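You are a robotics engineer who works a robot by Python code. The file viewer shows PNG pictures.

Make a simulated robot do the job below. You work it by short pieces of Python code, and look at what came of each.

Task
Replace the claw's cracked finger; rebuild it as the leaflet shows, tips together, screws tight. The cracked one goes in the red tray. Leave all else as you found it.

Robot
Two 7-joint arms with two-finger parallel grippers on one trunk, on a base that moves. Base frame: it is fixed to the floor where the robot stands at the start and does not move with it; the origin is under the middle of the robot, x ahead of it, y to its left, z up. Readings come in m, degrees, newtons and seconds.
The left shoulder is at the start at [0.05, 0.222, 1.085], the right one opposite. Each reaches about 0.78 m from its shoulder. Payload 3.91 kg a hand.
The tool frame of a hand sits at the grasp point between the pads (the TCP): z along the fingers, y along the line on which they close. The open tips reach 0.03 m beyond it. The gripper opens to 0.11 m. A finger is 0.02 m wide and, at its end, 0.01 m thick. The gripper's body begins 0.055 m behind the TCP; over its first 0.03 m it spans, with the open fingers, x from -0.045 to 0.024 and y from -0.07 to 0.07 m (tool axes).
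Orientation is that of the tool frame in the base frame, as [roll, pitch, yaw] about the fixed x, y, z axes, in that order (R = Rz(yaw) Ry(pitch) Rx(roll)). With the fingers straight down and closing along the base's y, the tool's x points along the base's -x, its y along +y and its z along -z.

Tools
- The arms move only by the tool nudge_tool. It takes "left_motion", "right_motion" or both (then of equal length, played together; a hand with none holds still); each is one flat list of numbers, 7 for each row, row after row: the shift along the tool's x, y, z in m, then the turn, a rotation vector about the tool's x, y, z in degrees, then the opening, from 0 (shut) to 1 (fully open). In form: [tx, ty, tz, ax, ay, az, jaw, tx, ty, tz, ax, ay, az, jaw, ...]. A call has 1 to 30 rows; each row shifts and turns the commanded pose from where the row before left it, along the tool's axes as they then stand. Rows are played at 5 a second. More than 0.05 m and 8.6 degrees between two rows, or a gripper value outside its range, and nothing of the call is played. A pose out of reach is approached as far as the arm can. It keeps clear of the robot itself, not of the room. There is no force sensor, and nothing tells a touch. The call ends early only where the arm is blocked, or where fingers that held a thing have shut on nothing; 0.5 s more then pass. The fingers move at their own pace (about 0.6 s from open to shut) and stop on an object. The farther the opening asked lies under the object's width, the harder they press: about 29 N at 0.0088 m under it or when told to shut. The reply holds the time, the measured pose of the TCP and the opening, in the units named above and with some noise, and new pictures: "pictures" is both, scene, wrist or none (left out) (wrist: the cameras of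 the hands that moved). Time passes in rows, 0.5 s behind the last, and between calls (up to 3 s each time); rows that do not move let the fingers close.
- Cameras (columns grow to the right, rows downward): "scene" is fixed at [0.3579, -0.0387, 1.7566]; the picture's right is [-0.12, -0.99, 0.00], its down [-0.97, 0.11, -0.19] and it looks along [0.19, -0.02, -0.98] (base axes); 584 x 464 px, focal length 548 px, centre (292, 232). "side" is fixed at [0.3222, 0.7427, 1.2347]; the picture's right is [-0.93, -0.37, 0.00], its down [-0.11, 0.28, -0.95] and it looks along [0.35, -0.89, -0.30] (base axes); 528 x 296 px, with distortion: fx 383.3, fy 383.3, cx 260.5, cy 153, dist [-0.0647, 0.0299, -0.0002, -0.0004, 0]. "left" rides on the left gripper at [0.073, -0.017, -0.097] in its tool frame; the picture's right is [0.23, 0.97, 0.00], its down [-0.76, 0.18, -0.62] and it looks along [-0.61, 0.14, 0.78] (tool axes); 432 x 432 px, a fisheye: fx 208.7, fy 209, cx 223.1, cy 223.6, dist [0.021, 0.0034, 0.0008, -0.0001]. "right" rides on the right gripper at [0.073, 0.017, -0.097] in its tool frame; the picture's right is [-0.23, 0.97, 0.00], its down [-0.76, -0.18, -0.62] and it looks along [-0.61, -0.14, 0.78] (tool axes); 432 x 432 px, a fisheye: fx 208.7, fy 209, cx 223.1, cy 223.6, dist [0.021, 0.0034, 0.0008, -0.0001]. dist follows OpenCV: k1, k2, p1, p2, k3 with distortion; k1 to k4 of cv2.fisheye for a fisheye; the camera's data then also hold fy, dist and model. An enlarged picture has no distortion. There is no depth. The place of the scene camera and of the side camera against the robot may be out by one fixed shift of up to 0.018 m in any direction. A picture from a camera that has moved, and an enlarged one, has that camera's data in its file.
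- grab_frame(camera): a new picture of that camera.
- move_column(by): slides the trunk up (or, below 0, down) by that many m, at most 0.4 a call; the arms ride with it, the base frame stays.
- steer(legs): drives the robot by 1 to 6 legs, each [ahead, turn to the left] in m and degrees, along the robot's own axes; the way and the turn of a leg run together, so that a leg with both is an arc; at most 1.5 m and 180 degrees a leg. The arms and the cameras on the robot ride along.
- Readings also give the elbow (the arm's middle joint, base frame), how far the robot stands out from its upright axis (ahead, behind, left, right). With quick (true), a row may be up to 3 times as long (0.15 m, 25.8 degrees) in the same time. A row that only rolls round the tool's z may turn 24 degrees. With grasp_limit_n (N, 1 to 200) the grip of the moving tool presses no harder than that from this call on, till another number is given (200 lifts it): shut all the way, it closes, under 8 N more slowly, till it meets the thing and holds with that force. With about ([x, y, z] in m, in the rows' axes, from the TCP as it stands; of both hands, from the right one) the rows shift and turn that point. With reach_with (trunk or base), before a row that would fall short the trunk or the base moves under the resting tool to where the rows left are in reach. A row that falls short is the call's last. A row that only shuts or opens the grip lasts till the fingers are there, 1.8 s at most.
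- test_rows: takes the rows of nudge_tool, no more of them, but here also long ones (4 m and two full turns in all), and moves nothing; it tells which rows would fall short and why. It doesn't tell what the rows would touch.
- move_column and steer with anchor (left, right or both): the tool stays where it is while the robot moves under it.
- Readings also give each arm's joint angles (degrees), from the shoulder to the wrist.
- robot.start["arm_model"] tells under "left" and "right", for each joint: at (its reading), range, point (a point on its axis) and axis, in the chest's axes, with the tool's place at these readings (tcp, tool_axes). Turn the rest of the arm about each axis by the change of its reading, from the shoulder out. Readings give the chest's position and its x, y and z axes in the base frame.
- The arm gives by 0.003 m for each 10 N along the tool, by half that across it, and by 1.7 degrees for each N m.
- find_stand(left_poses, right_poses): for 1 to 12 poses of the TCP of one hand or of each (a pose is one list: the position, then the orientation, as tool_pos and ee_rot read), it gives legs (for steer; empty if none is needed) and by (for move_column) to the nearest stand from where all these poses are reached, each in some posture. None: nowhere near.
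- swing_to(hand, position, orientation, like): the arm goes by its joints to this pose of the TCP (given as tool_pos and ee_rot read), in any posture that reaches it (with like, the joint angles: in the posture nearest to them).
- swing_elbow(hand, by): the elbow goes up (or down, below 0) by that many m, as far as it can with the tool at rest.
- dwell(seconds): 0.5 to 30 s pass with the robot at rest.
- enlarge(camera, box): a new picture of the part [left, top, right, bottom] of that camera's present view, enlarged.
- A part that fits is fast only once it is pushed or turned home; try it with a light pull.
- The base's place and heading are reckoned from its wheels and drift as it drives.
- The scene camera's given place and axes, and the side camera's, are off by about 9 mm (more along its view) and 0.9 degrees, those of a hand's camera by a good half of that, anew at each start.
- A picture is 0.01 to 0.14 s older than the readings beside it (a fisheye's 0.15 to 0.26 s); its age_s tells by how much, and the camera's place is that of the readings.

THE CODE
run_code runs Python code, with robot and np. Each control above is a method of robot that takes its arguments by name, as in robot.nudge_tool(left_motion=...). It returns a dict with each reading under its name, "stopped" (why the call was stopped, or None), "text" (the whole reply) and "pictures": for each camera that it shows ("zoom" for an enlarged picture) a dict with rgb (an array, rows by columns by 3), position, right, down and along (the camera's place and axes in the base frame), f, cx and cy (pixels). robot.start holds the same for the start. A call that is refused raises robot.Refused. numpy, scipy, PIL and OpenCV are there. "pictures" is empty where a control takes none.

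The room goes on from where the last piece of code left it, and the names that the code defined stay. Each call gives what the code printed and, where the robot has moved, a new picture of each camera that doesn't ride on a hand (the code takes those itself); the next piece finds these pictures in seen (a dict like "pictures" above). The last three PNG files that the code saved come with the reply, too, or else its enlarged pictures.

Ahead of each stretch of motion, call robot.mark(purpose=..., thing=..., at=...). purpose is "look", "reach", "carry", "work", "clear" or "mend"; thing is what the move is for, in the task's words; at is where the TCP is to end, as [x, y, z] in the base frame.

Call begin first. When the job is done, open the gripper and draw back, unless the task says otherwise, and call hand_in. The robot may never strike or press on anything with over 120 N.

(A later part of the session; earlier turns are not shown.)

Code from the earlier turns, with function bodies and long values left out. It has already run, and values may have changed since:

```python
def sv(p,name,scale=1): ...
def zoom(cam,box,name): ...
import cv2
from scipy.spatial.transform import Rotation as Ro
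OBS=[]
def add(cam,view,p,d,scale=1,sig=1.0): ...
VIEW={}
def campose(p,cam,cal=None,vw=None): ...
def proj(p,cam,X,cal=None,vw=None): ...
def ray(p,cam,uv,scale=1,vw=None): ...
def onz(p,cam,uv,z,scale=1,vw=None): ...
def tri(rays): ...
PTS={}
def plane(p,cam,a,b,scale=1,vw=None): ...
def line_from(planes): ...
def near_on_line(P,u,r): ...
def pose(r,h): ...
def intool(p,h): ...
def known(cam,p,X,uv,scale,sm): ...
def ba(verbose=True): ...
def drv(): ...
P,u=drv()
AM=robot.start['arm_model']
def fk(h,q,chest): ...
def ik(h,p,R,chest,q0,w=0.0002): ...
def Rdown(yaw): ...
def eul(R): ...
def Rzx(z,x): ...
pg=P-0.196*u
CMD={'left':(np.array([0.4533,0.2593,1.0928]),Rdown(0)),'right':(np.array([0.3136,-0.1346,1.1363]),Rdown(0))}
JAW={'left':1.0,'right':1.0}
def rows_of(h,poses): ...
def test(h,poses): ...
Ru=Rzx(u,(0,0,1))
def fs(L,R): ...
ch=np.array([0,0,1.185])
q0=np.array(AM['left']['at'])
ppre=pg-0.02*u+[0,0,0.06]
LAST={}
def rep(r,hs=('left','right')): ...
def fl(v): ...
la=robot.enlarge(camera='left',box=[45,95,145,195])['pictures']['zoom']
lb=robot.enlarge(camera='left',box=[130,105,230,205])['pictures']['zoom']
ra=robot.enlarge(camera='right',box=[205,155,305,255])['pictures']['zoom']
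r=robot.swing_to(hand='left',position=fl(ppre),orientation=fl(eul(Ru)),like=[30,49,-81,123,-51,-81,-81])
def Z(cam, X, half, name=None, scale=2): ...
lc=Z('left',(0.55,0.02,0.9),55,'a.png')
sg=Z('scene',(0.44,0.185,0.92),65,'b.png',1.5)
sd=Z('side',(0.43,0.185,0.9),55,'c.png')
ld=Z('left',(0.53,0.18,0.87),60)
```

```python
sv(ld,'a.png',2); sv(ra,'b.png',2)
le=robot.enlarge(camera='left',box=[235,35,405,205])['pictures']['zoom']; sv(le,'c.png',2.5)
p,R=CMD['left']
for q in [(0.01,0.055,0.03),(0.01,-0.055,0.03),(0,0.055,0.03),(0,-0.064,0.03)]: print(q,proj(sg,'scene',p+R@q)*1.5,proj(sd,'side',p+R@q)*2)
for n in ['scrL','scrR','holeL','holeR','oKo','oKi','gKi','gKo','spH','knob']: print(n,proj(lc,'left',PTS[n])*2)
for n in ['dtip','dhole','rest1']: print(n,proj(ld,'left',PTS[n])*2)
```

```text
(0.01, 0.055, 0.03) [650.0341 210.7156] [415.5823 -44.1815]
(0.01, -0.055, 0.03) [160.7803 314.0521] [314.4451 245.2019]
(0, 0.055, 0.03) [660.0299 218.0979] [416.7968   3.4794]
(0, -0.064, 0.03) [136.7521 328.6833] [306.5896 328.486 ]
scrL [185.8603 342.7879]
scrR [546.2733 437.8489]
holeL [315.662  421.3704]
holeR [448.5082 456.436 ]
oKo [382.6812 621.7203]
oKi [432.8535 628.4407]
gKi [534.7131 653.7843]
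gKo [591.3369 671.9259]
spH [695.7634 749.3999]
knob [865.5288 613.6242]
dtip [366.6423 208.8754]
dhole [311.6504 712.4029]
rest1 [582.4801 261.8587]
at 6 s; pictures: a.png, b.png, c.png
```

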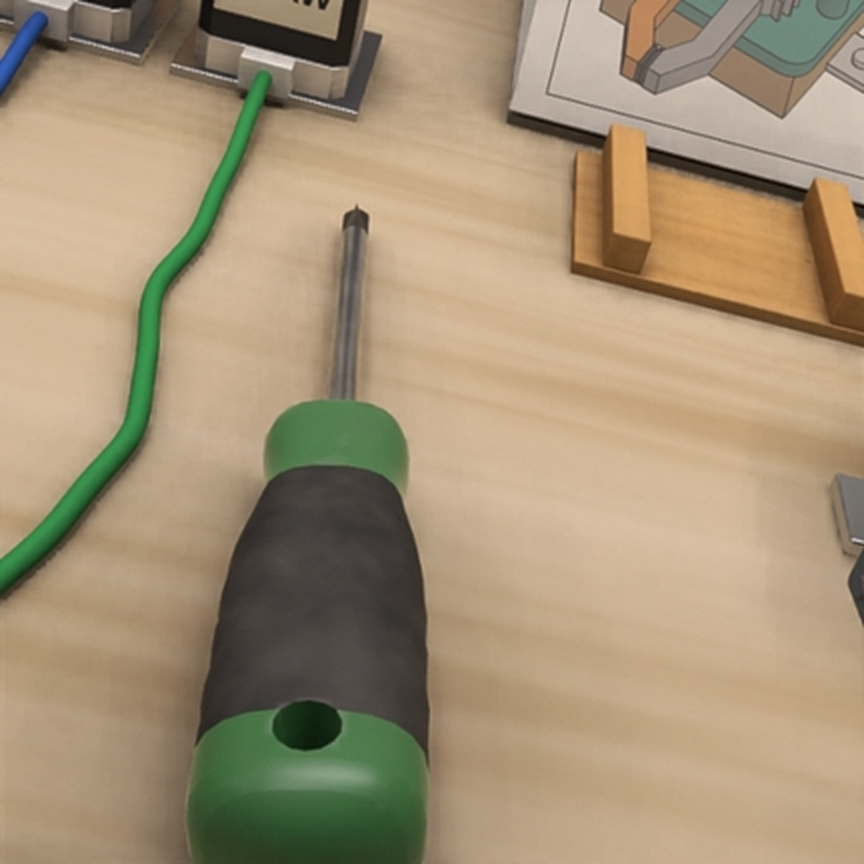

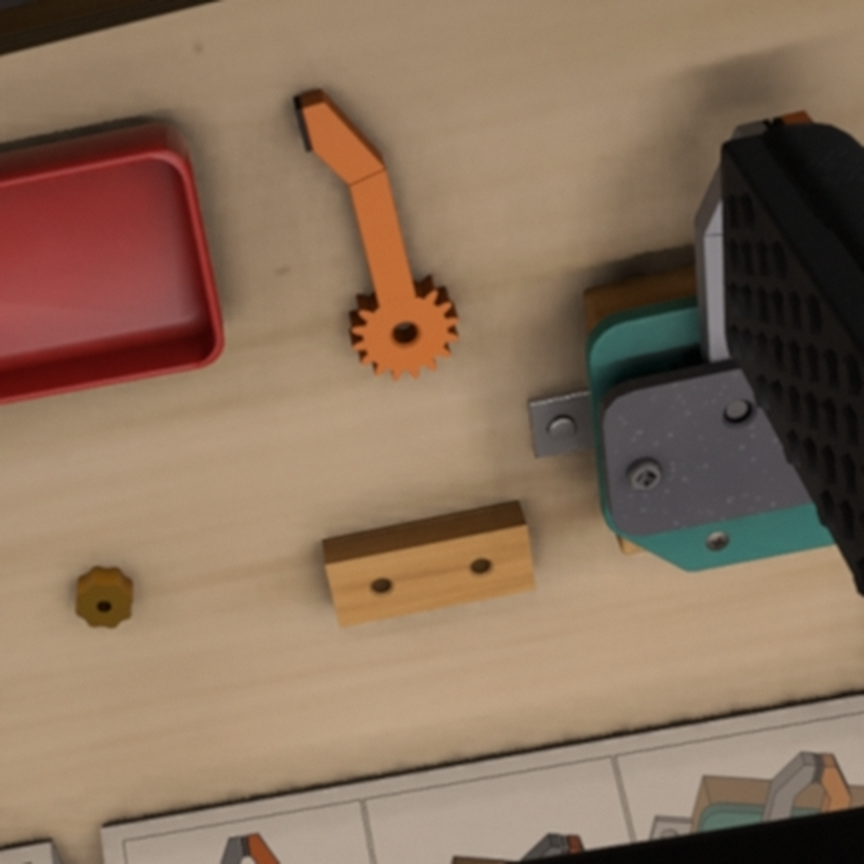

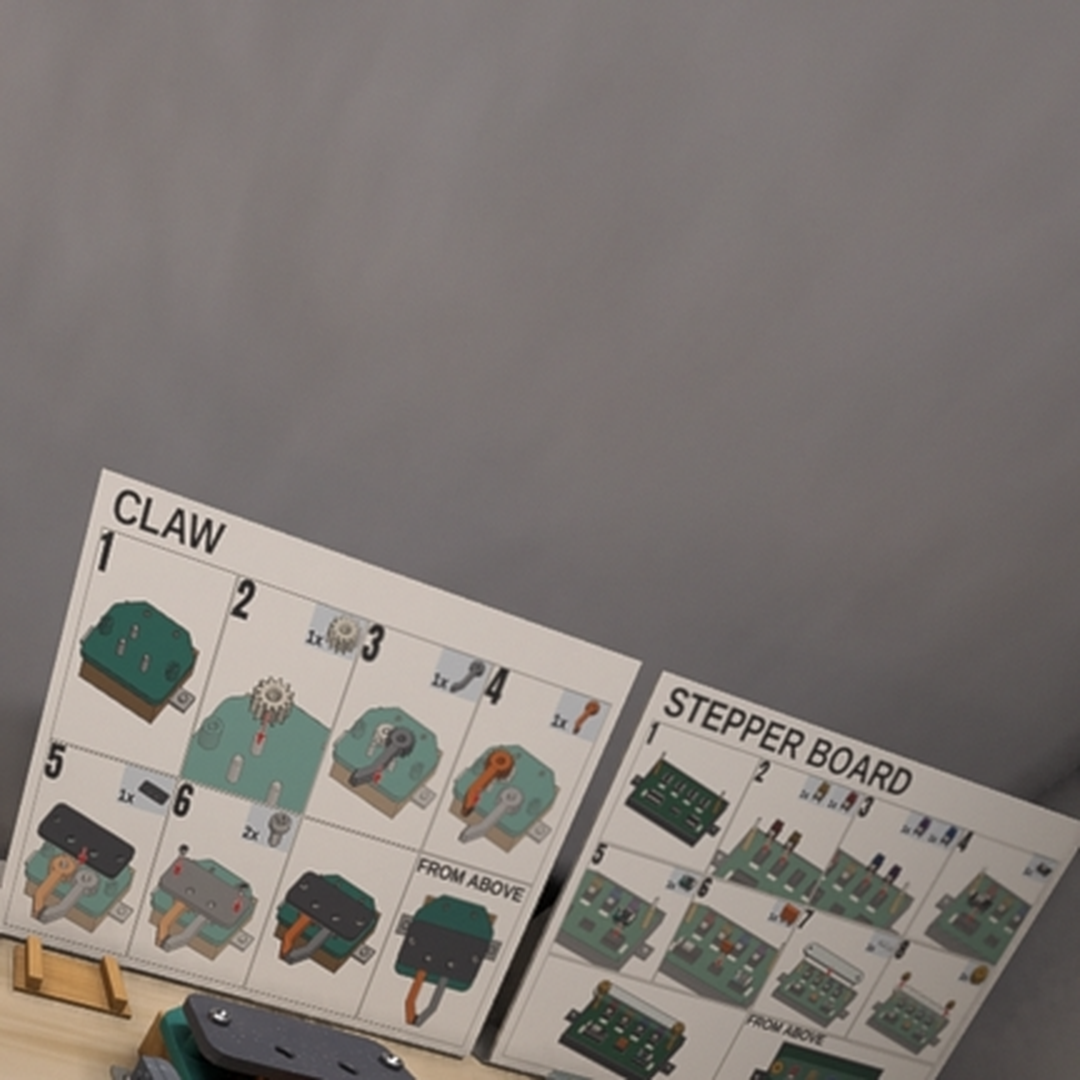

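```python
add('left',2,lc,dict(scrL=(172,348),scrR=(524,440),holeL=(302,425),holeR=(433,459),oKo=(363,629),oKi=(415,633),gKi=(513,657),gKo=(569,675),spH=(674,747),knob=(843,612)),2,0.8)
add('left',2,ld,dict(dtip=(357,214),dhole=(307,725),rest1=(573,261)),2,1.5)
add('right',1,ra,dict(spH=(405,332),blkL=(481,566),blkR=(381,585),knob=(104,606),scrR=(646,476),holeR=(738,411),psR=(716,541),boltR=(561,427),spKi=(349,185),spKo=(387,169),spot1=(282,270),spot2=(197,47)),2,0.7)
add('scene',0,sg,dict(dhole=(463,305)),1.5)
p,R=CMD['left']; p=p+[-0.0001,0,-0.0003]
known('scene',sg,p+R@(0.01,0.055,0.03),(653,208),1.5,0.0006)
known('scene',sg,p+R@(0.01,-0.055,0.03),(160,313.5),1.5,0.0006)
known('side',sd,p+R@(0,-0.064,0.03),(305,326),2,0.0006)
known('side',sd,p+R@(-0.01,0.055,0.03),(415,52),2,0.0006)
OBS[:]=[o for o in OBS if not(o[0]=='side' and o[3]=='oKo')]
ba(); P,u=drv()
print(VIEW)
for uv in [(0,594),(400,547),(876,481)]: print('edge',onz(sg,'scene',uv,0.85,1.5))
```

```text
scene [-1.4671 -2.655   2.4627] [ 0.1055  0.1975 -0.3235]
side [-0.0603 -7.1156 -2.9186] [-0.475   0.3378 -0.0537]
left [ 2.7833 -2.523  -5.583 ] [-0.1265  0.9484  0.3127]
right [ 2.915  -0.4857 -4.88  ] [-0.1422  0.449   0.1445]
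blkL [ 0.6199 -0.0764  0.8651] [0.9 0.8 1. ] [('sc', 0.3), ('le', 0.2), ('ri', 0.3), ('le', 0.5), ('ri', 0.3)]
blkR [ 0.6203 -0.1122  0.8651] [0.9 0.8 1. ] [('sc', 0.1), ('si', 0.4), ('le', 0.2), ('ri', 0.1), ('le', 0.1), ('ri', 0.1)]
boltL [0.5725 0.0804 0.8546] [0.7 0.6 0.9] [('si', 0.3), ('si', 0.6), ('le', 0.3), ('le', 0.9), ('le', 0.5), ('le', 0.4)]
boltR [ 0.5747 -0.0424  0.8546] [0.8 0.7 0.9] [('sc', 0.7), ('ri', 0.5), ('ri', 0.3)]
dhole [0.4529 0.1895 0.8804] [0.4 0.4 0.7] [('sc', 0.8), ('si', 0.8), ('le', 0.3), ('le', 0.5), ('le', 1.7), ('sc', 0.4)]
dtip [0.6422 0.2062 0.8532] [0.9 0.5 1. ] [('sc', 1.9), ('si', 0.3), ('le', 0.9), ('le', 0.3), ('le', 0.7)]
gKi [0.4877 0.0071 0.9006] [0.5 0.6 0.7] [('sc', 1.2), ('si', 1.1), ('le', 1.4), ('le', 0.9), ('le', 0.2)]
gKo [ 0.4864 -0.0042  0.9005] [0.6 0.6 0.7] [('sc', 1.7), ('si', 1.0), ('le', 0.7), ('le', 0.1), ('le', 0.1)]
holeL [0.5433 0.0354 0.9085] [0.6 0.5 0.7] [('sc', 0.9), ('si', 0.4), ('le', 0.3), ('le', 1.2), ('le', 0.3)]
holeR [0.5436 0.0026 0.9085] [0.6 0.6 0.7] [('sc', 1.0), ('si', 0.2), ('le', 0.4), ('ri', 0.4), ('le', 0.3), ('le', 0.3), ('ri', 0.6)]
knob [ 0.6096 -0.2126  0.8614] [1.  1.1 1. ] [('sc', 0.4), ('le', 0.7), ('ri', 0.3), ('le', 0.3), ('le', 0.4), ('ri', 0.2)]
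oKi [0.4875 0.0283 0.9005] [0.5 0.5 0.7] [('sc', 0.9), ('le', 1.0), ('le', 0.2), ('le', 0.3)]
oKo [0.4855 0.0399 0.9005] [0.5 0.5 0.7] [('sc', 0.9), ('le', 0.2), ('le', 0.1), ('le', 1.1)]
psL [0.607  0.0398 0.8892] [0.7 0.6 0.8] [('sc', 0.4), ('si', 0.5), ('le', 0.2), ('le', 0.6)]
psR [ 0.6078 -0.0001  0.8892] [0.7 0.6 0.8] [('sc', 0.3), ('si', 0.6), ('le', 0.2), ('ri', 0.3), ('le', 0.2), ('ri', 0.3)]
rest1 [0.6475 0.1521 0.852 ] [0.9 0.6 1. ] [('sc', 1.4), ('si', 1.1), ('le', 1.1), ('le', 0.8), ('le', 1.7)]
rest2 [0.6495 0.0688 0.852 ] [1.1 1.  1. ] [('sc', 0.3), ('si', 0.6)]
scrL [0.5567 0.065  0.9122] [0.6 0.5 0.7] [('sc', 0.5), ('si', 0.3), ('le', 0.7), ('le', 0.5), ('le', 0.5)]
scrR [ 0.5583 -0.0267  0.9122] [0.6 0.6 0.7] [('sc', 0.2), ('le', 0.9), ('ri', 0.4), ('le', 0.6), ('le', 1.4), ('ri', 0.1)]
spH [ 0.5216 -0.0899  0.8611] [0.7 0.7 0.8] [('sc', 0.4), ('le', 0.2), ('ri', 0.3), ('le', 0.4), ('le', 0.4), ('ri', 0.2)]
spKi [ 0.4665 -0.0997  0.8611] [0.6 0.7 0.8] [('sc', 1.6), ('le', 0.2), ('ri', 0.5), ('le', 0.4), ('ri', 0.4)]
spKo [ 0.4639 -0.0879  0.8611] [0.6 0.7 0.8] [('sc', 0.4), ('si', 1.3), ('le', 0.9), ('ri', 1.6), ('le', 0.7), ('ri', 0.5)]
spot1 [ 0.4963 -0.1251  0.8496] [0.7 0.8 0.9] [('sc', 1.0), ('le', 0.3), ('ri', 0.5), ('le', 0.4), ('ri', 0.1)]
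spot2 [ 0.4187 -0.1366  0.8496] [0.7 0.8 0.9] [('sc', 0.9), ('le', 0.3), ('ri', 1.1), ('le', 0.8), ('ri', 0.0)]
[('left', [0.3, 0.4]), ('left', [-1.1, 0.3]), ('right', [-0.5, -0.4]), ('right', [0.1, 0.1]), ('side', [-0.3, -0.6]), ('side', [-1.3, -0.4]), ('scene', [-1.2, 0.0]), ('scene', [-0.8, 0.7]), ('scene', [0.2, -0.3]), ('side', [0.0, 0.3]), ('side', [0.8, -1.1])]
[ 0.9927  0.0997 -0.0672] [0.6422 0.2061 0.8531] -3.8533020742689295 5.737312318071709
{('left', 0): array([ 0.0001, -0.0002,  0.0002,  0.0005,  0.    , -0.0004]), ('right', 0): array([ 0.    ,  0.0001,  0.0001, -0.0005, -0.0003, -0.    ]), ('left', 1): array([ 0.0001,  0.0002, -0.0001, -0.0002,  0.0005, -0.    ]), ('left', 2): array([ 0.0002, -0.0004, -0.0005,  0.    ,  0.0005,  0.0008]), ('right', 1): array([ 0.0002, -0.    , -0.0003,  0.0002,  0.001 ,  0.0004])}
edge [0.399  0.3125 0.85  ]
edge [0.3995 0.216  0.85  ]
edge [0.4025 0.1003 0.85  ]
at 6 s; pictures: none, as the robot has not moved
```

```python
from scipy.spatial.transform import Slerp
def seg(a,b,n,ease=True):
    (p0,R0,j0),(p1,R1,j1)=a,b; rv=Ro.from_matrix(R0.T@R1).as_rotvec(); out=[]
    for i in range(1,n+1):
        t=i/n; s=(0.5-0.5*np.cos(np.pi*t)) if ease else t
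        out.append((p0+(p1-p0)*s,R0@Ro.from_rotvec(rv*s).as_matrix(),j0+(j1-j0)*s))
    return out
def cur(h): return (CMD[h][0],CMD[h][1],JAW[h])
def bez(ctrl,s):
    c=[np.array(x,float) for x in ctrl]
    while len(c)>1: c=[a+(b-a)*s for a,b in zip(c[:-1],c[1:])]
    return c[0]
def sm(t): t=min(max(t,0),1); return 0.5-0.5*np.cos(np.pi*t)
def curve(a,ctrl,R1,j1,n,rot=(0,1),jw=(0,1)):
    p0,R0,j0=a; rv=Ro.from_matrix(R0.T@R1).as_rotvec(); out=[]
    for i in range(1,n+1):
        t=i/n
        out.append((bez([p0]+list(ctrl),sm(t)),R0@Ro.from_rotvec(rv*sm((t-rot[0])/(rot[1]-rot[0]))).as_matrix(),j0+(j1-j0)*sm((t-jw[0])/(jw[1]-jw[0]))))
    return out
def go(h,poses,check=True,**kw):
    rows=rows_of(h,poses)
    if check:
        t=robot.test_rows(**{h+'_motion':rows})['text']
        if 'would fall short' in t: print(t); raise RuntimeError('short')
    r=robot.nudge_tool(**{h+'_motion':rows},**kw)
    CMD[h]=(poses[-1][0].copy(),poses[-1][1].copy()); JAW[h]=poses[-1][2]
    rep(r,(h,))
    if r['stopped']: print(r['text']); raise RuntimeError('stopped')
    return r
Ru=Rzx(u,(0,0,1)); pg=P-0.194*u
path=curve(cur('left'),[pg-0.018*u+[0,0,0.005],pg],Ru,0.45,8)
test('left',path)
robot.mark(purpose='reach',thing='screwdriver',at=fl(pg))
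r=go('left',path)
sg2=Z('scene',(0.46,0.185,0.87),65,'a.png',1.5)
sd2=Z('side',(0.45,0.185,0.87),55,'b.png')
ld2=Z('left',(0.5,0.19,0.86),60,'c.png')
```

```text
every row is in reach
t 8.6 stopped None chest [-0.0002, -0.0004, 1.1859]
left [0.4506 0.1868 0.8668] err mm [1.  0.1 0.7] deg [-0.19  0.33 -0.03] w 0.0482 [27.8, 44.2, -81.5, 108.3, -54.9, -75.3, -71.9]
at 9 s; pictures: scene, side, a.png, b.png, c.png
```

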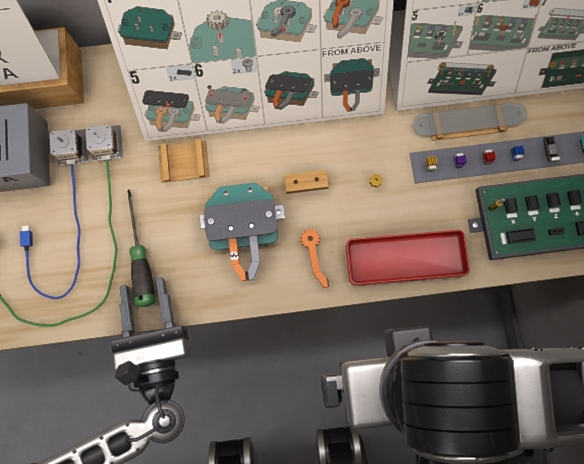

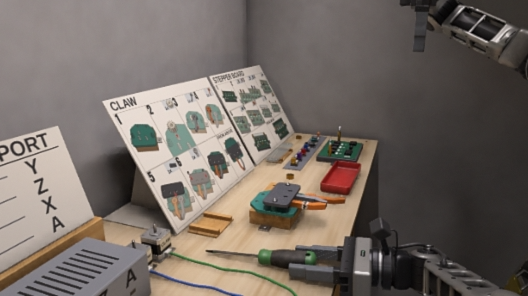

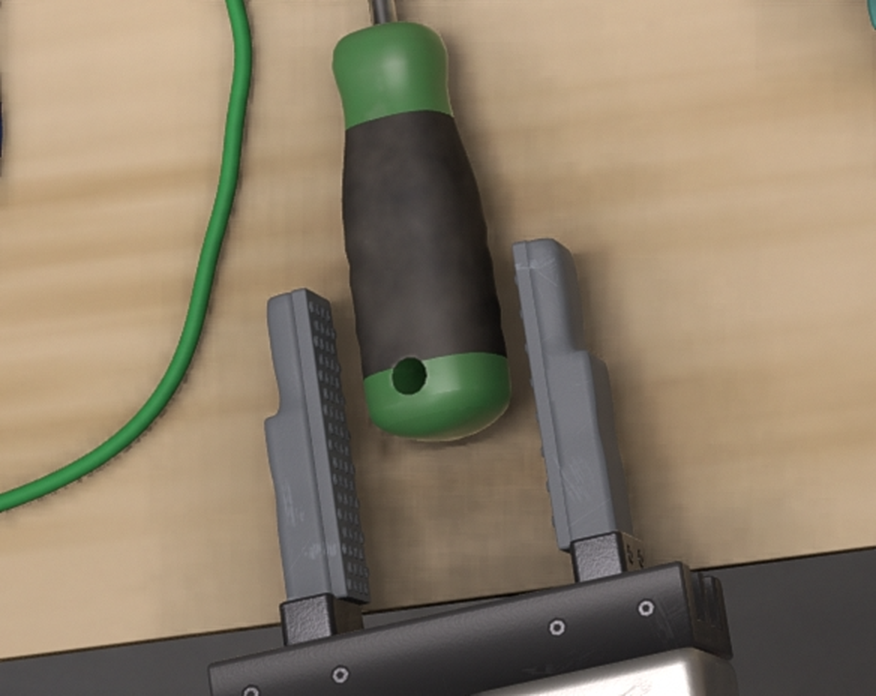

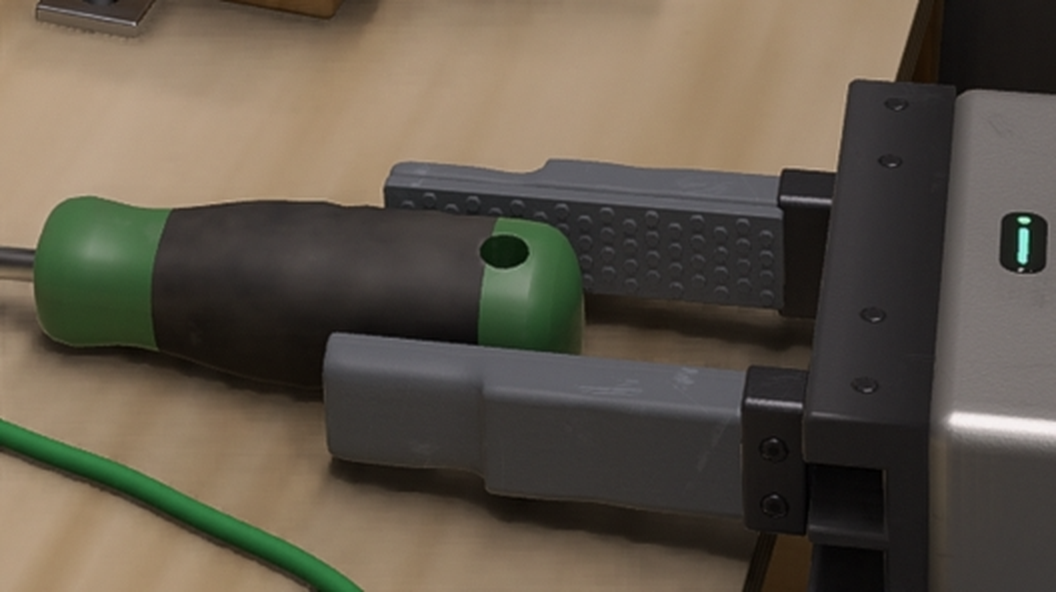

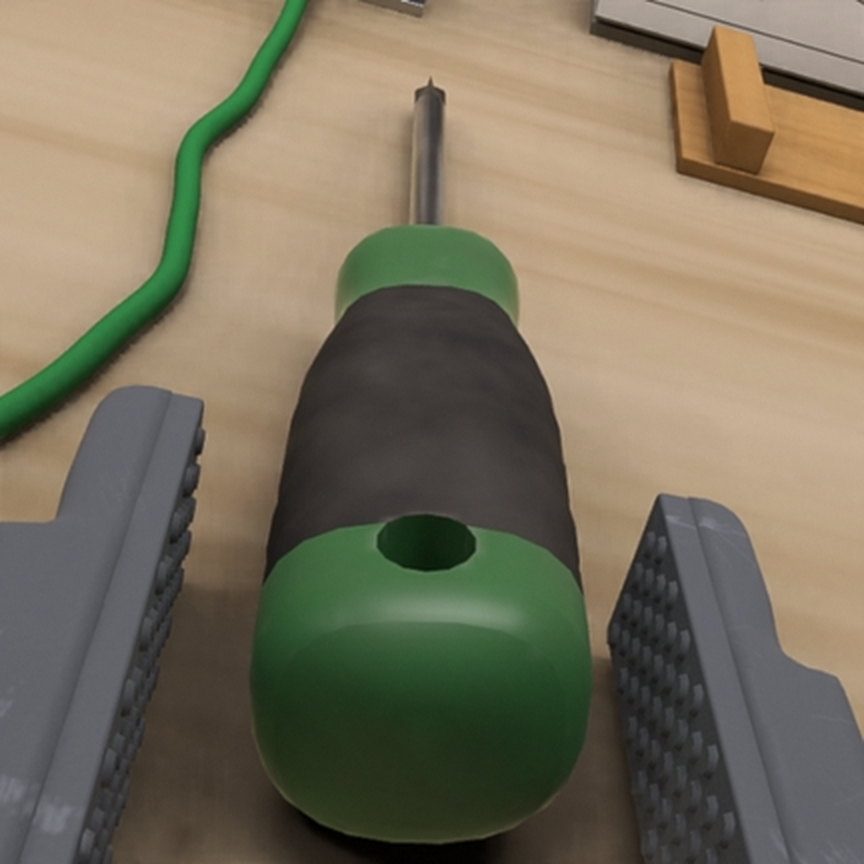

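```python
p,R,j=cur('left'); GRASP=(p.copy(),R.copy())
r=go('left',[(p,R,0.0)],check=False)
pup=p+np.array([-0.005,0,0.11])
robot.mark(purpose='carry',thing='screwdriver',at=fl(pup))
r=go('left',curve(cur('left'),[p+[-0.006,0,0.03],pup],R,0.0,7))
p,R=CMD['left']
ld3=Z('left',p+R@(0,0,0.06),60,'a.png')
sd3=Z('side',p+R@(0,0,0.08),100,'b.png')
sg3=Z('scene',p+R@(0,0,0.08),120,'c.png',1.5)
for pp,c,s in ((ld3,'left',2),(sd3,'side',2),(sg3,'scene',1.5)): print(proj(pp,c,p+R@(0,0,0.194))*s)
```

```text
t 9.5 stopped None chest [-0.0002, -0.0004, 1.1859]
left [0.4505 0.1866 0.8669] err mm [ 0.9 -0.1  0.8] deg [-0.17  0.13  0.07] w 0.0326 [27.8, 44.2, -81.5, 108.3, -54.9, -75.3, -72.0]
t 11.3 stopped None chest [-0.0001, -0.0004, 1.1858]
left [0.4455 0.1867 0.9772] err mm [ 0.9 -0.   1.1] deg [ 0.19  0.06 -0.04] w 0.0326 [34.1, 50.7, -76.4, 128.7, -42.4, -80.6, -87.6]
[450.6853 177.4984]
[197.9377 273.5506]
[393.853  84.173]
at 11 s; pictures: scene, side, a.png, b.png, c.png
```

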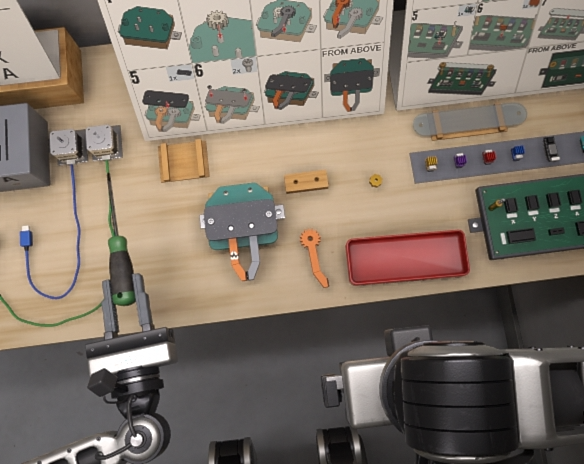

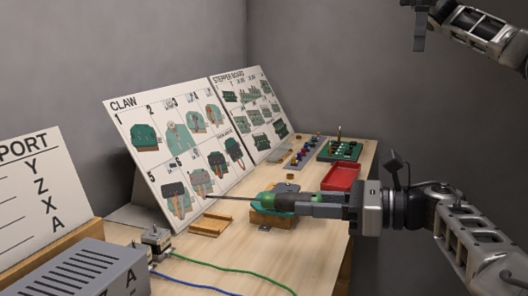

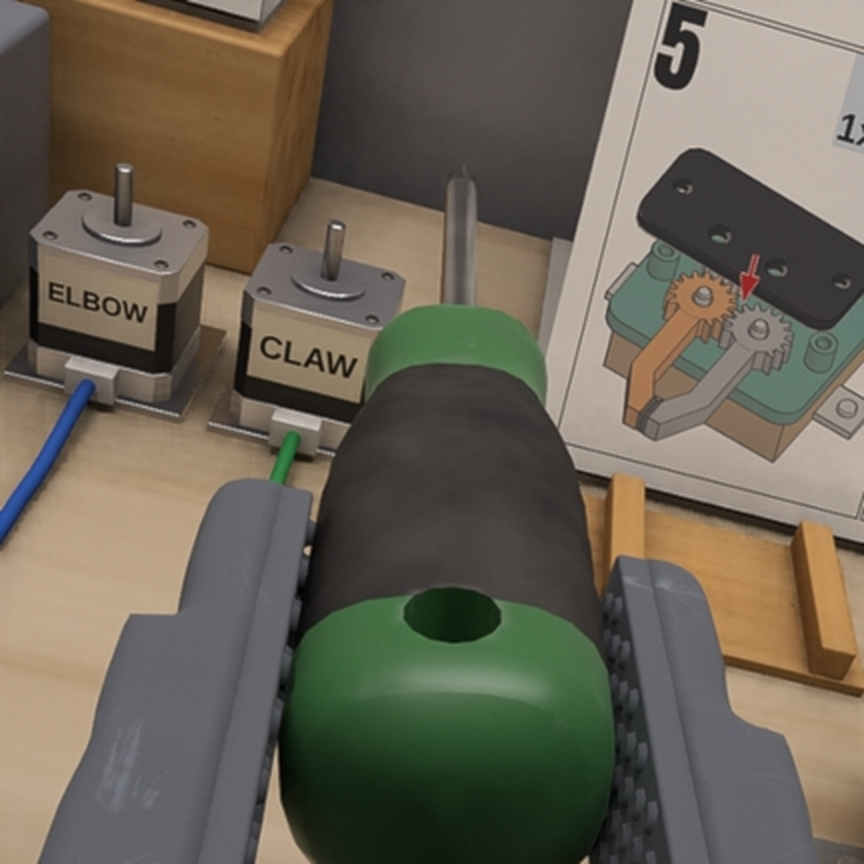

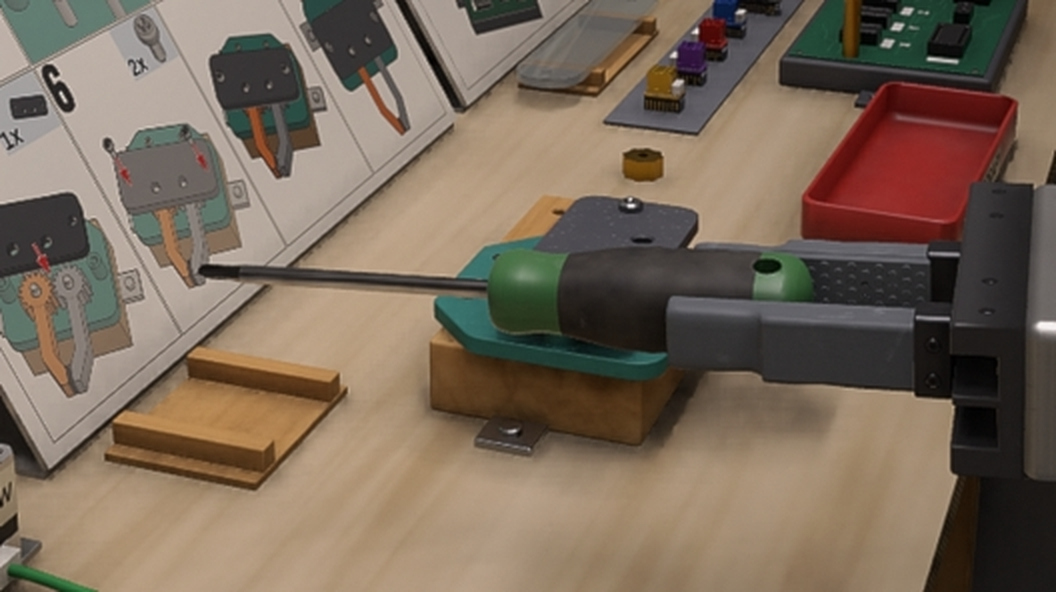

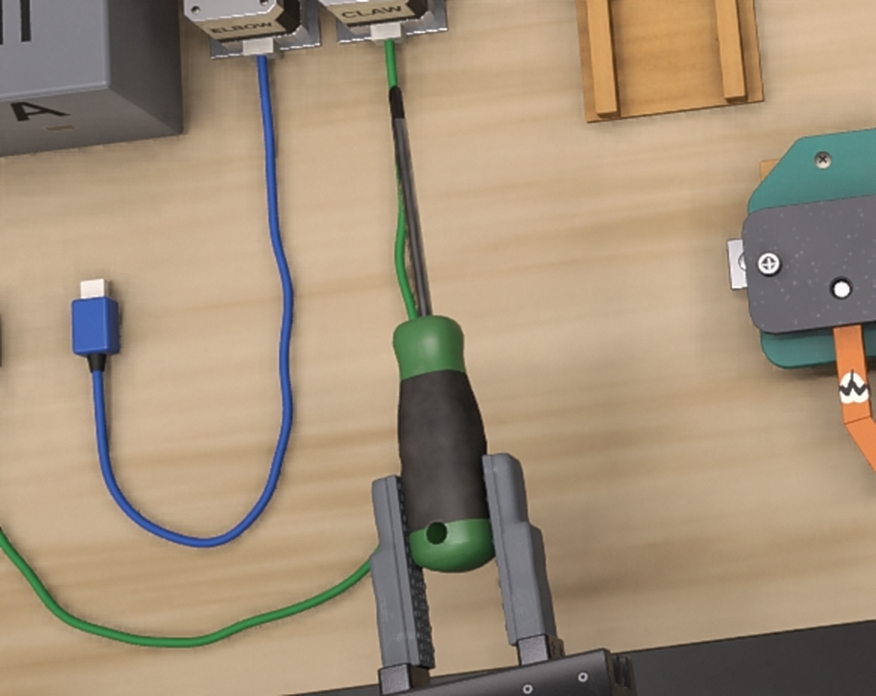

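```python
print(proj(intool(ld3,'left'),'left',np.array((0,0,0.194)))*2)
def rect(p,cam,c,half,res=0.00005,vw=None):
    # top-down view of the plane z=c[2]; up=+x, left=+y
    hx,hy=(half,half) if np.isscalar(half) else half
    a=np.arange(hx,-hx,-res)-res/2; b=np.arange(hy,-hy,-res)-res/2
    X=np.stack([c[0]+a[:,None]+0*b,c[1]+b[None,:]+0*a[:,None],c[2]+0*a[:,None]+0*b],-1)
    uv=proj(p,cam,X,None,vw).astype(np.float32)-0.5
    return cv2.remap(p['rgb'],uv[...,0],uv[...,1],cv2.INTER_CUBIC)
cl0=Z('scene',(0.54,0.019,0.905),49)
ims=[]
for n in ('scrL','scrR'):
    zz=Z('scene',PTS[n],25); print(zz['f']); ims.append(rect(zz,'scene',PTS[n],0.008,0.00004))
sv(np.hstack(ims),'a.png')
sv(rect(cl0,'scene',np.array((0.53,0.019,0.9085)),0.07,0.00015),'b.png')
sd0=Z('side',(0.55,0.02,0.91),44,'c.png')
ch=np.array([0,0,1.185]); q0=np.array(LAST['left_joint angles'])
pv=np.array([0.377,0.066,1.146])
q1,e=ik('left',pv,Rdown(0),ch,np.array([107.,26,-83,100,-73,101,-103])); print(np.round(q1),e)
for t in np.linspace(0,1,9):
    p,R,pts=fk('left',q0+(q1-q0)*t,ch); print('  ',np.round(p,3),np.round(p+0.196*R[:,2],3),np.round(pts[3],2),np.round(pts[5],2))
```

```text
[455.764  182.4045]
6360.0
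6360.0
[ 108.   27.  -82.  104.  -70.  101. -100.] 8.396291207311417e-06
   [0.444 0.186 0.976] [0.639 0.206 0.963] [0.17 0.44 1.02] [0.26 0.17 0.99]
   [0.473 0.101 1.035] [0.659 0.044 1.057] [0.2  0.43 1.03] [0.29 0.16 1.01]
   [0.465 0.023 1.087] [ 0.61  -0.102  1.128] [0.23 0.42 1.05] [0.32 0.14 1.05]
   [ 0.434 -0.036  1.118] [ 0.518 -0.21   1.151] [0.26 0.41 1.08] [0.35 0.13 1.09]
   [ 0.396 -0.068  1.125] [ 0.42  -0.263  1.119] [0.28 0.39 1.11] [0.37 0.12 1.13]
   [ 0.368 -0.07   1.116] [ 0.348 -0.254  1.05 ] [0.3  0.38 1.15] [0.39 0.11 1.18]
   [ 0.358 -0.044  1.105] [ 0.322 -0.186  0.975] [0.31 0.37 1.19] [0.39 0.09 1.23]
   [0.365 0.005 1.111] [ 0.339 -0.073  0.933] [0.31 0.35 1.23] [0.39 0.08 1.28]
   [0.377 0.066 1.146] [0.377 0.066 0.95 ] [0.31 0.34 1.27] [0.38 0.07 1.34]
at 11 s; pictures: a.png, b.png, c.png
```

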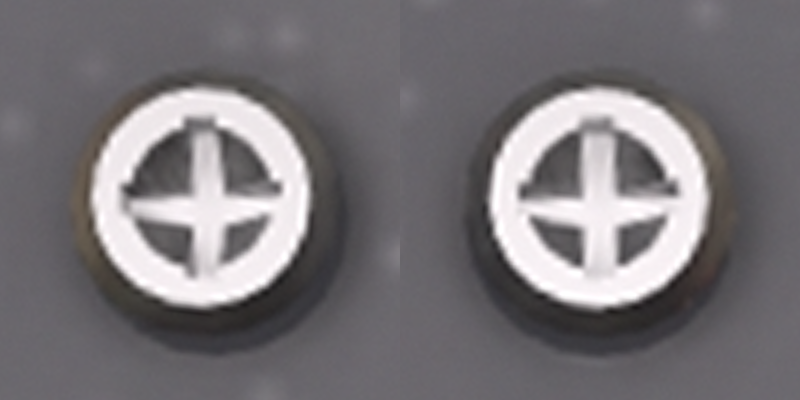

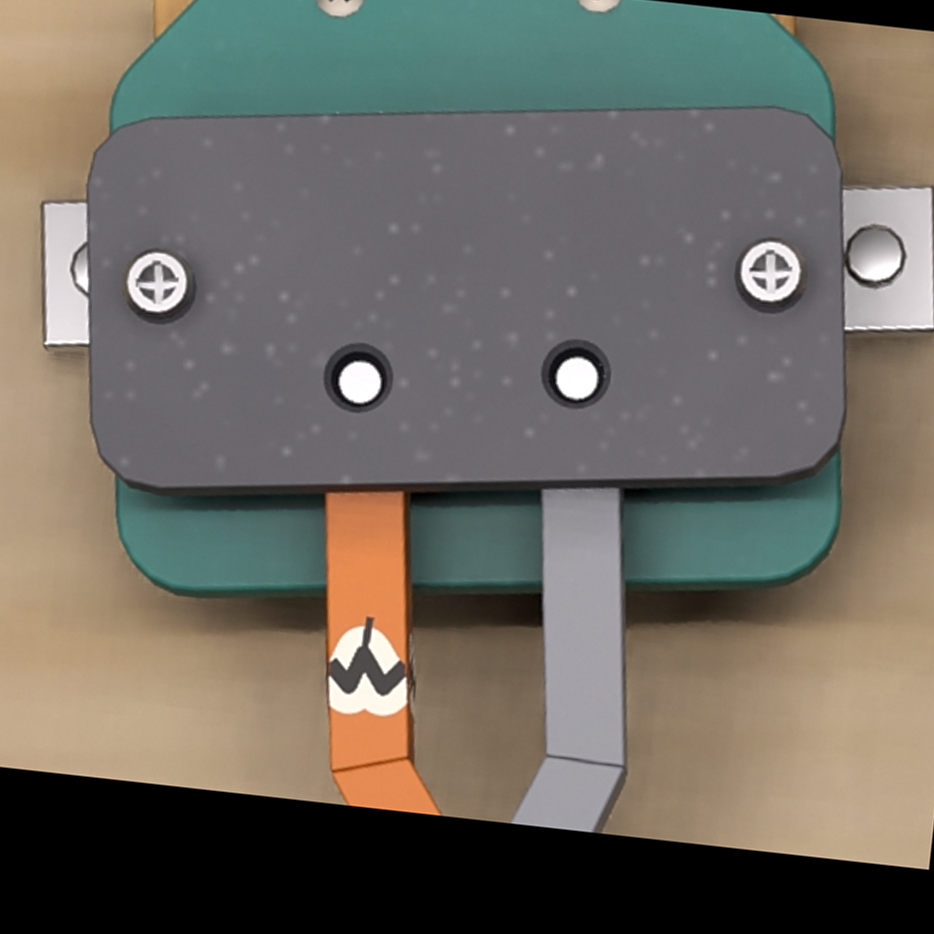

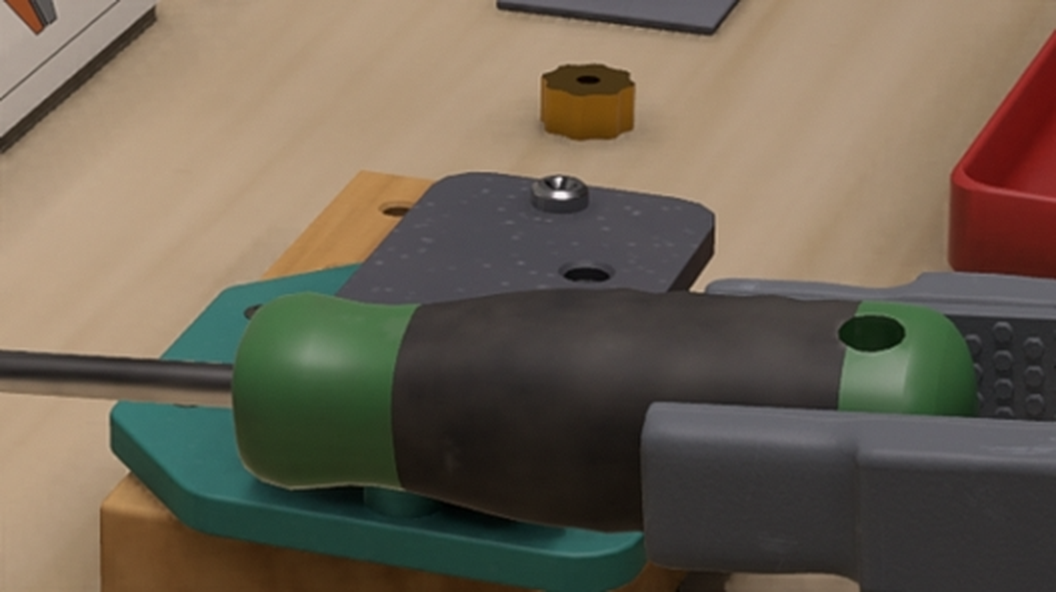

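```python
pv=np.array([0.38,0.095,1.15])
q1,e=ik('left',pv,Rdown(1),ch,np.array([105.,30,-83,104,-72,101,-103])); print(np.round(q1),e)
robot.mark(purpose='carry',thing='screwdriver',at=fl(pv+[0.18,0,0]))
r=robot.swing_to(hand='left',position=fl(pv),orientation=fl(eul(Rdown(1))),like=fl(q1))
CMD['left']=(pv.copy(),Rdown(1)); rep(r)
assert not r['stopped']
tp=pv-[0,0,0.194]
tA=(Z('scene',tp,49),Z('side',tp,44),Z('left',tp,36),Z('right',tp,36)); rA=r
sv(tA[0],'a.png',1.5); sv(tA[1],'b.png',2); sv(tA[2],'c.png',2)
for pp,c,s in zip(tA,('scene','side','left','right'),(1.5,2,2,2)): print(proj(pp,c,tp)*s)
print(proj(intool(tA[2],'left'),'left',np.array((0,0,0.194)))*2)
```

```text
[ 108.   32.  -81.  106.  -70.  103. -102.] 4.76508476612652e-06
Traceback (most recent call last):
  File "code22", line 5, in <module>
    r=robot.swing_to(hand='left',position=fl(pv),orientation=fl(eul(Rdown(1))),like=fl(q1))
Refused: it found no way there; nothing moved
at 11 s; pictures: scene, side
```

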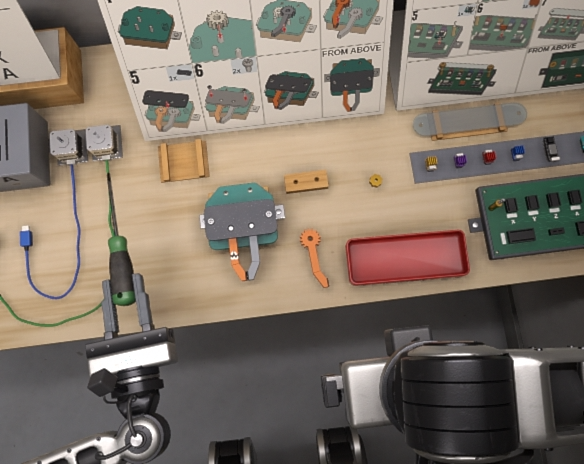

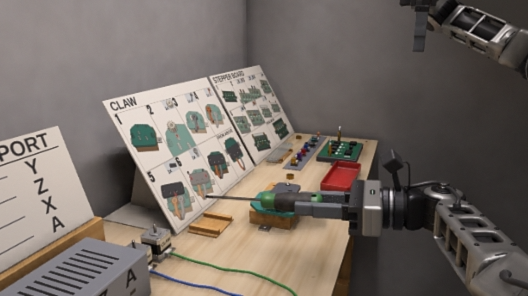

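```python
pv=np.array([0.377,0.075,1.14])
path=curve(cur('left'),[np.array([0.44,0.17,1.12]),pv],Rdown(181),0.0,19,rot=(0.05,1))
test('left',path)
q=q0.copy()
for p,R,j in path:
    q,e=ik('left',p,R,ch,q); print(np.round(q),round(e,3),np.round(p+0.194*R[:,2],3))
```

```text
every row is in reach
[ 34.  51. -76. 129. -42. -81. -88.] 0.0 [0.637 0.206 0.965]
[ 35.  51. -76. 130. -40. -81. -89.] 0.0 [0.637 0.205 0.968]
[ 36.  51. -75. 132. -36. -82. -92.] 0.0 [0.636 0.203 0.971]
[ 38.  51. -73. 135. -29. -84. -95.] 0.0 [0.633 0.201 0.972]
[ 41.  51. -70. 138. -19. -87. -99.] 0.0 [0.629 0.197 0.972]
[  45.   49.  -67.  140.   -8.  -91. -103.] 0.0 [0.622 0.192 0.97 ]
[  50.   47.  -62.  141.    5.  -97. -107.] 0.0 [0.611 0.185 0.967]
[  54.   44.  -57.  141.   18. -104. -110.] 0.0 [0.596 0.177 0.963]
[  58.   39.  -53.  138.   30. -111. -111.] 0.0 [0.577 0.167 0.958]
[  65.   37.  -52.  135.   43. -115. -108.] 0.0 [0.554 0.156 0.953]
[  75.   36.  -56.  130.   57. -115. -103.] 0.0 [0.528 0.144 0.949]
[  81.   34.  -58.  125.   68. -115. -101.] 0.0 [0.501 0.131 0.946]
[  85.   32.  -60.  120.   77. -115.  -99.] 0.0 [0.473 0.119 0.944]
[  88.   30.  -61.  116.   84. -115.  -98.] 0.0 [0.447 0.107 0.943]
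[  90.   28.  -62.  112.   90. -115.  -97.] 0.0 [0.423 0.096 0.943]
[  91.   27.  -63.  109.   94. -115.  -96.] 0.0 [0.404 0.087 0.944]
[  92.   26.  -64.  107.   97. -115.  -96.] 0.0 [0.389 0.081 0.945]
[  92.   25.  -64.  106.   99. -115.  -96.] 0.0 [0.38  0.076 0.946]
[  92.   25.  -64.  105.  100. -115.  -96.] 0.0 [0.377 0.075 0.946]
at 11 s; pictures: scene, side
```

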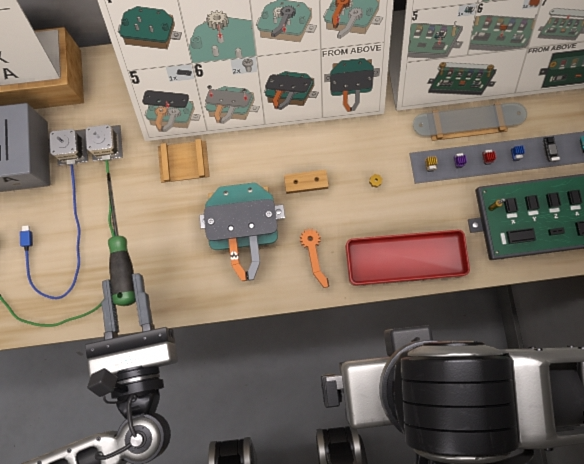

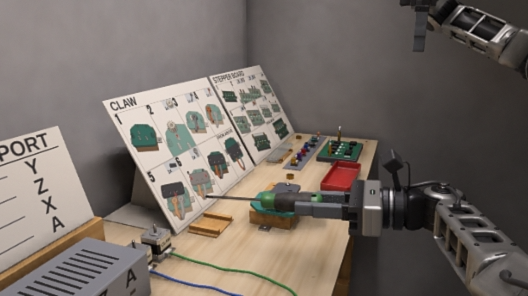

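```python
path=curve(cur('left'),[np.array([0.48,0.17,1.12]),pv],Rdown(181),0.0,19,rot=(0.05,1))
UP_PATH=[cur('left')]+path
robot.mark(purpose='carry',thing='screwdriver',at=fl(pv+[0.18,0,0]))
r=go('left',path); print(r['left_elbow'])
tp=pv-[0,0,0.194]
tA=(Z('scene',tp,49),Z('side',tp,44),Z('left',tp,36),Z('right',tp,36)); rA=r
sv(tA[0],'a.png',1.5); sv(tA[1],'b.png',2); sv(np.hstack([tA[2]['rgb'],tA[3]['rgb']]),'c.png',1.5)
for pp,c,s in zip(tA,('scene','side','left','right'),(1.5,2,1.5,1.5)): print(proj(pp,c,tp)*s)
print(proj(intool(tA[2],'left'),'left',np.array((0,0,0.194)))*1.5)
```

```text
t 15.6 stopped None chest [-0.0003, -0.0008, 1.1855]
left [0.377  0.0752 1.1386] err mm [ 0.   0.2 -1.4] deg [ 0.  -0.2 -0.2] w 0.0326 [98.0, 27.0, -71.1, 105.7, 103.5, -109.4, -96.9]
[0.3205, 0.3415, 1.2281]
[437.7334 345.5328]
[527.6195 291.7789]
[326.1187 355.4721]
[272.0965 373.6644]
[332.6786 357.1856]
at 16 s; pictures: scene, side, a.png, b.png, c.png
```

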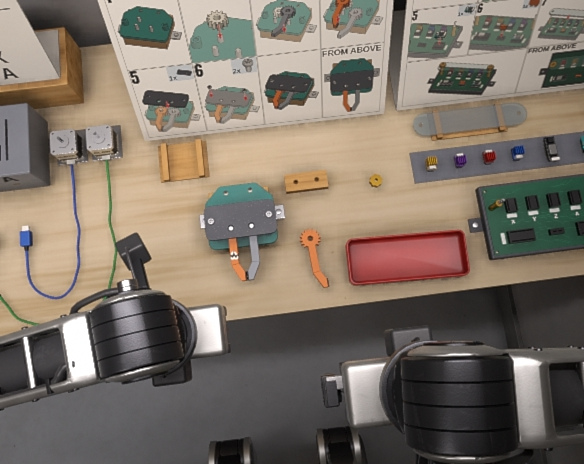

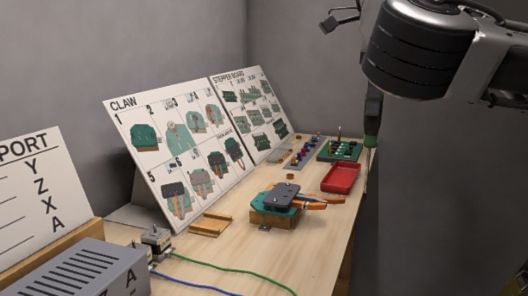

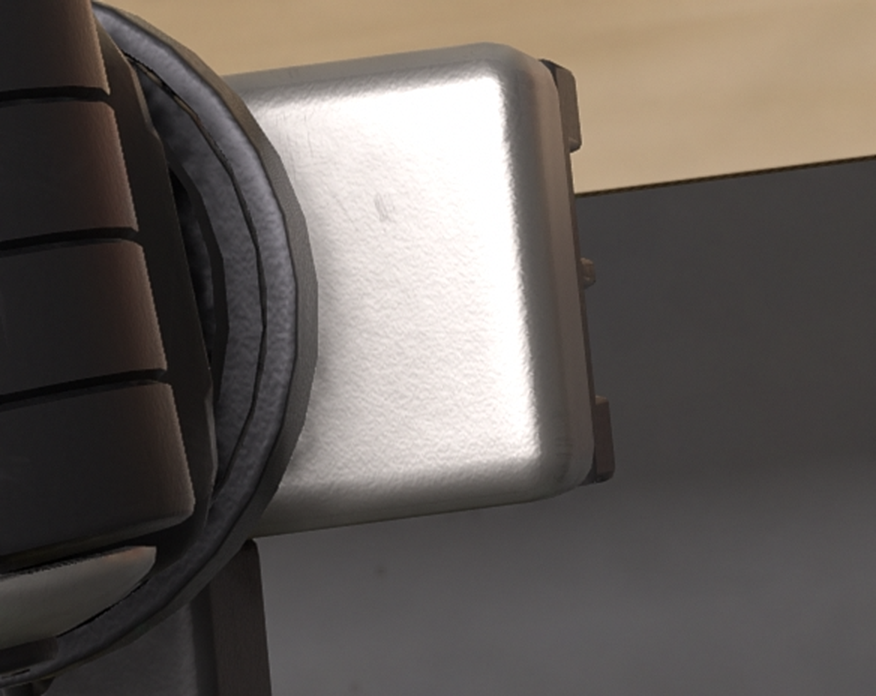

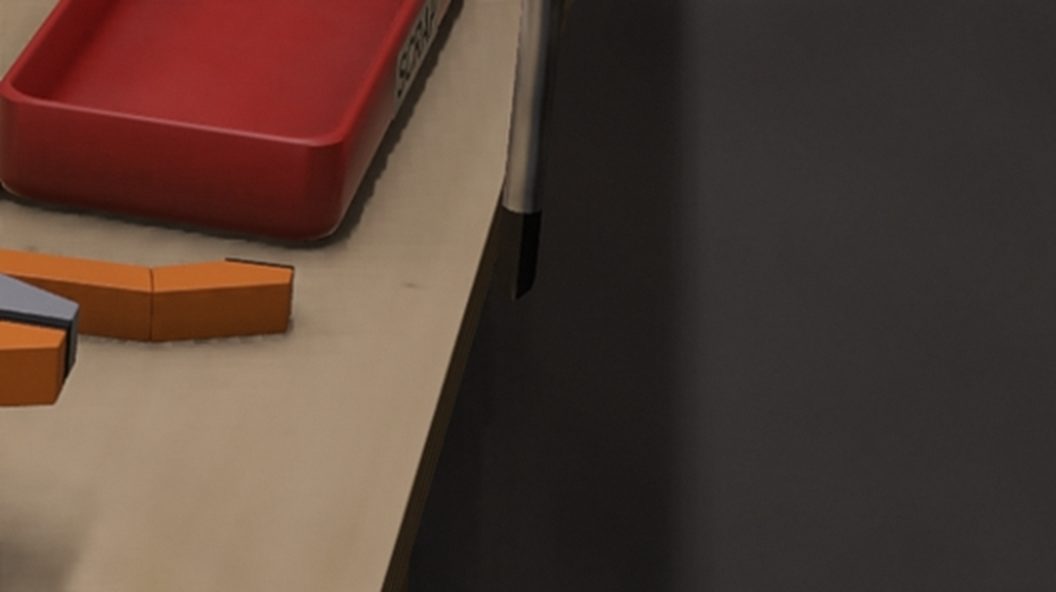

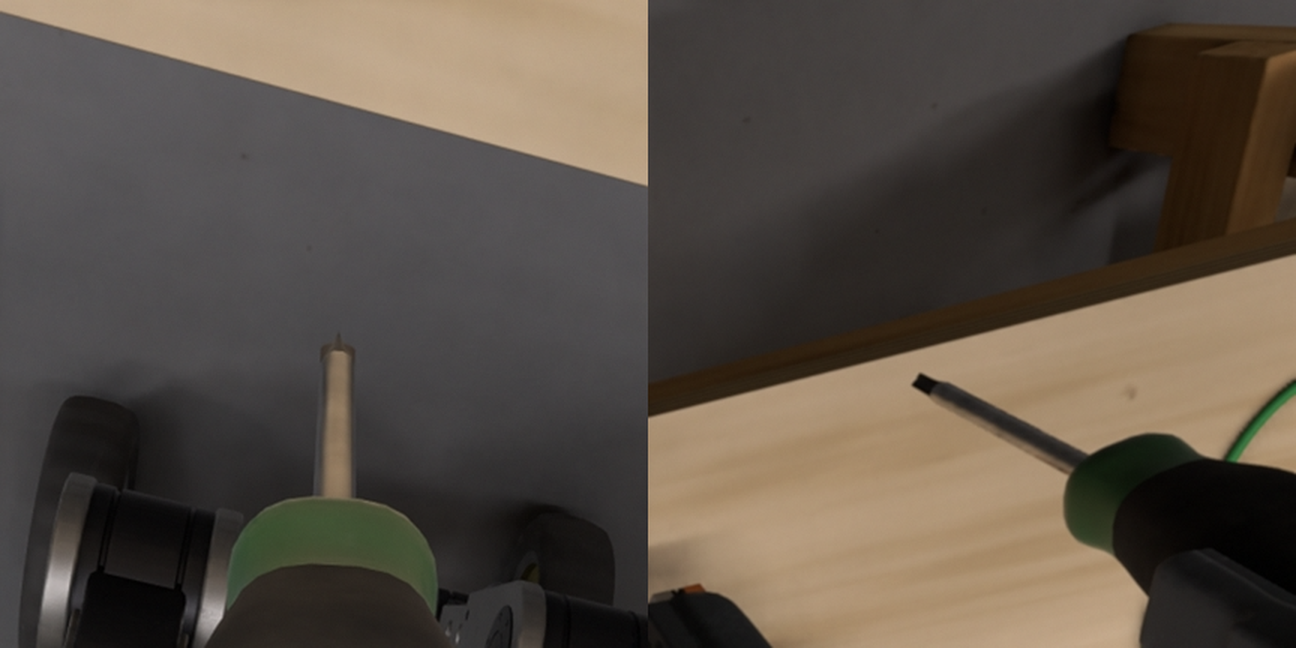

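```python
print(LAST['robot x, y, heading'])
sp0=Z('scene',(0.485,-0.097,0.861),49)
r=robot.steer(legs=[[0.18,0]]); print(r['text'])
for h in CMD: CMD[h]=(CMD[h][0]+[0.18,0,0],CMD[h][1])
rep(r)
tp=CMD['left'][0]-[0,0,0.194]; mid=(tp+PTS['scrL'])/2
tB=(Z('scene',mid,49),Z('side',mid,44),Z('left',(0.55,0.03,0.91),45),Z('right',mid,45)); rB=r
sv(tB[0],'a.png',1.5); sv(tB[1],'b.png',2); sv(np.hstack([tB[2]['rgb'],tB[3]['rgb']]),'c.png',2)
for pp,c,s in zip(tB,('scene','side','left','right'),(1.5,2,2,2)): print(proj(pp,c,tp)*s,proj(pp,c,PTS['scrL'])*s)
```

```text
[0.0004, -0.0019, 0.2]
time_s: 17.4
left_tool_pos: [0.5543, 0.0737, 1.1398]
left_ee_rot: [180.0, -0.2, 0.8]
left_gripper_width: 0.0326
left_joint angles: [98.0, 26.8, -71.1, 105.5, 103.5, -109.5, -96.9]
left_elbow: [0.4951, 0.3433, 1.231]
right_tool_pos: [0.4922, -0.1355, 1.2352]
right_ee_rot: [-180.0, 0.0, -179.9]
right_gripper_width: 0.11
right_joint angles: [114.1, 37.3, -67.8, 110.2, -56.2, 115.2, -95.4]
right_elbow: [0.4538, -0.3871, 1.2958]
trunk travel left (down, up): [-0.427, 0.056]
robot x, y, heading: [0.1759, -0.0003, 0.0]
stands out: [0.477, 0.293, 0.403, 0.455]
chest position: [0.1766, -0.0001, 1.1848]
chest axes: [[1.0, 0.001, -0.0005], [-0.001, 1.0, 0.0], [0.0005, 0.0, 1.0]]
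t 17.4 stopped None chest [0.1766, -0.0001, 1.1848]
left [0.5543 0.0737 1.1398] err mm [-2.7 -1.3 -0.2] deg [ 0.  -0.2 -0.2] w 0.0326 [98.0, 26.8, -71.1, 105.5, 103.5, -109.5, -96.9]
right [ 0.4922 -0.1355  1.2352] err mm [-1.4 -0.9 -1.1] deg [-0.  -0.   0.1] w 0.11 [114.1, 37.3, -67.8, 110.2, -56.2, 115.2, -95.4]
[394.9954 331.041 ] [481.9649 368.9149]
[519.1049 215.5978] [537.9488 377.584 ]
[192.8991 441.3595] [244.3803 407.6789]
[384.583  525.6463] [302.6781 504.1517]
at 17 s; pictures: scene, side, a.png, b.png, c.png
```

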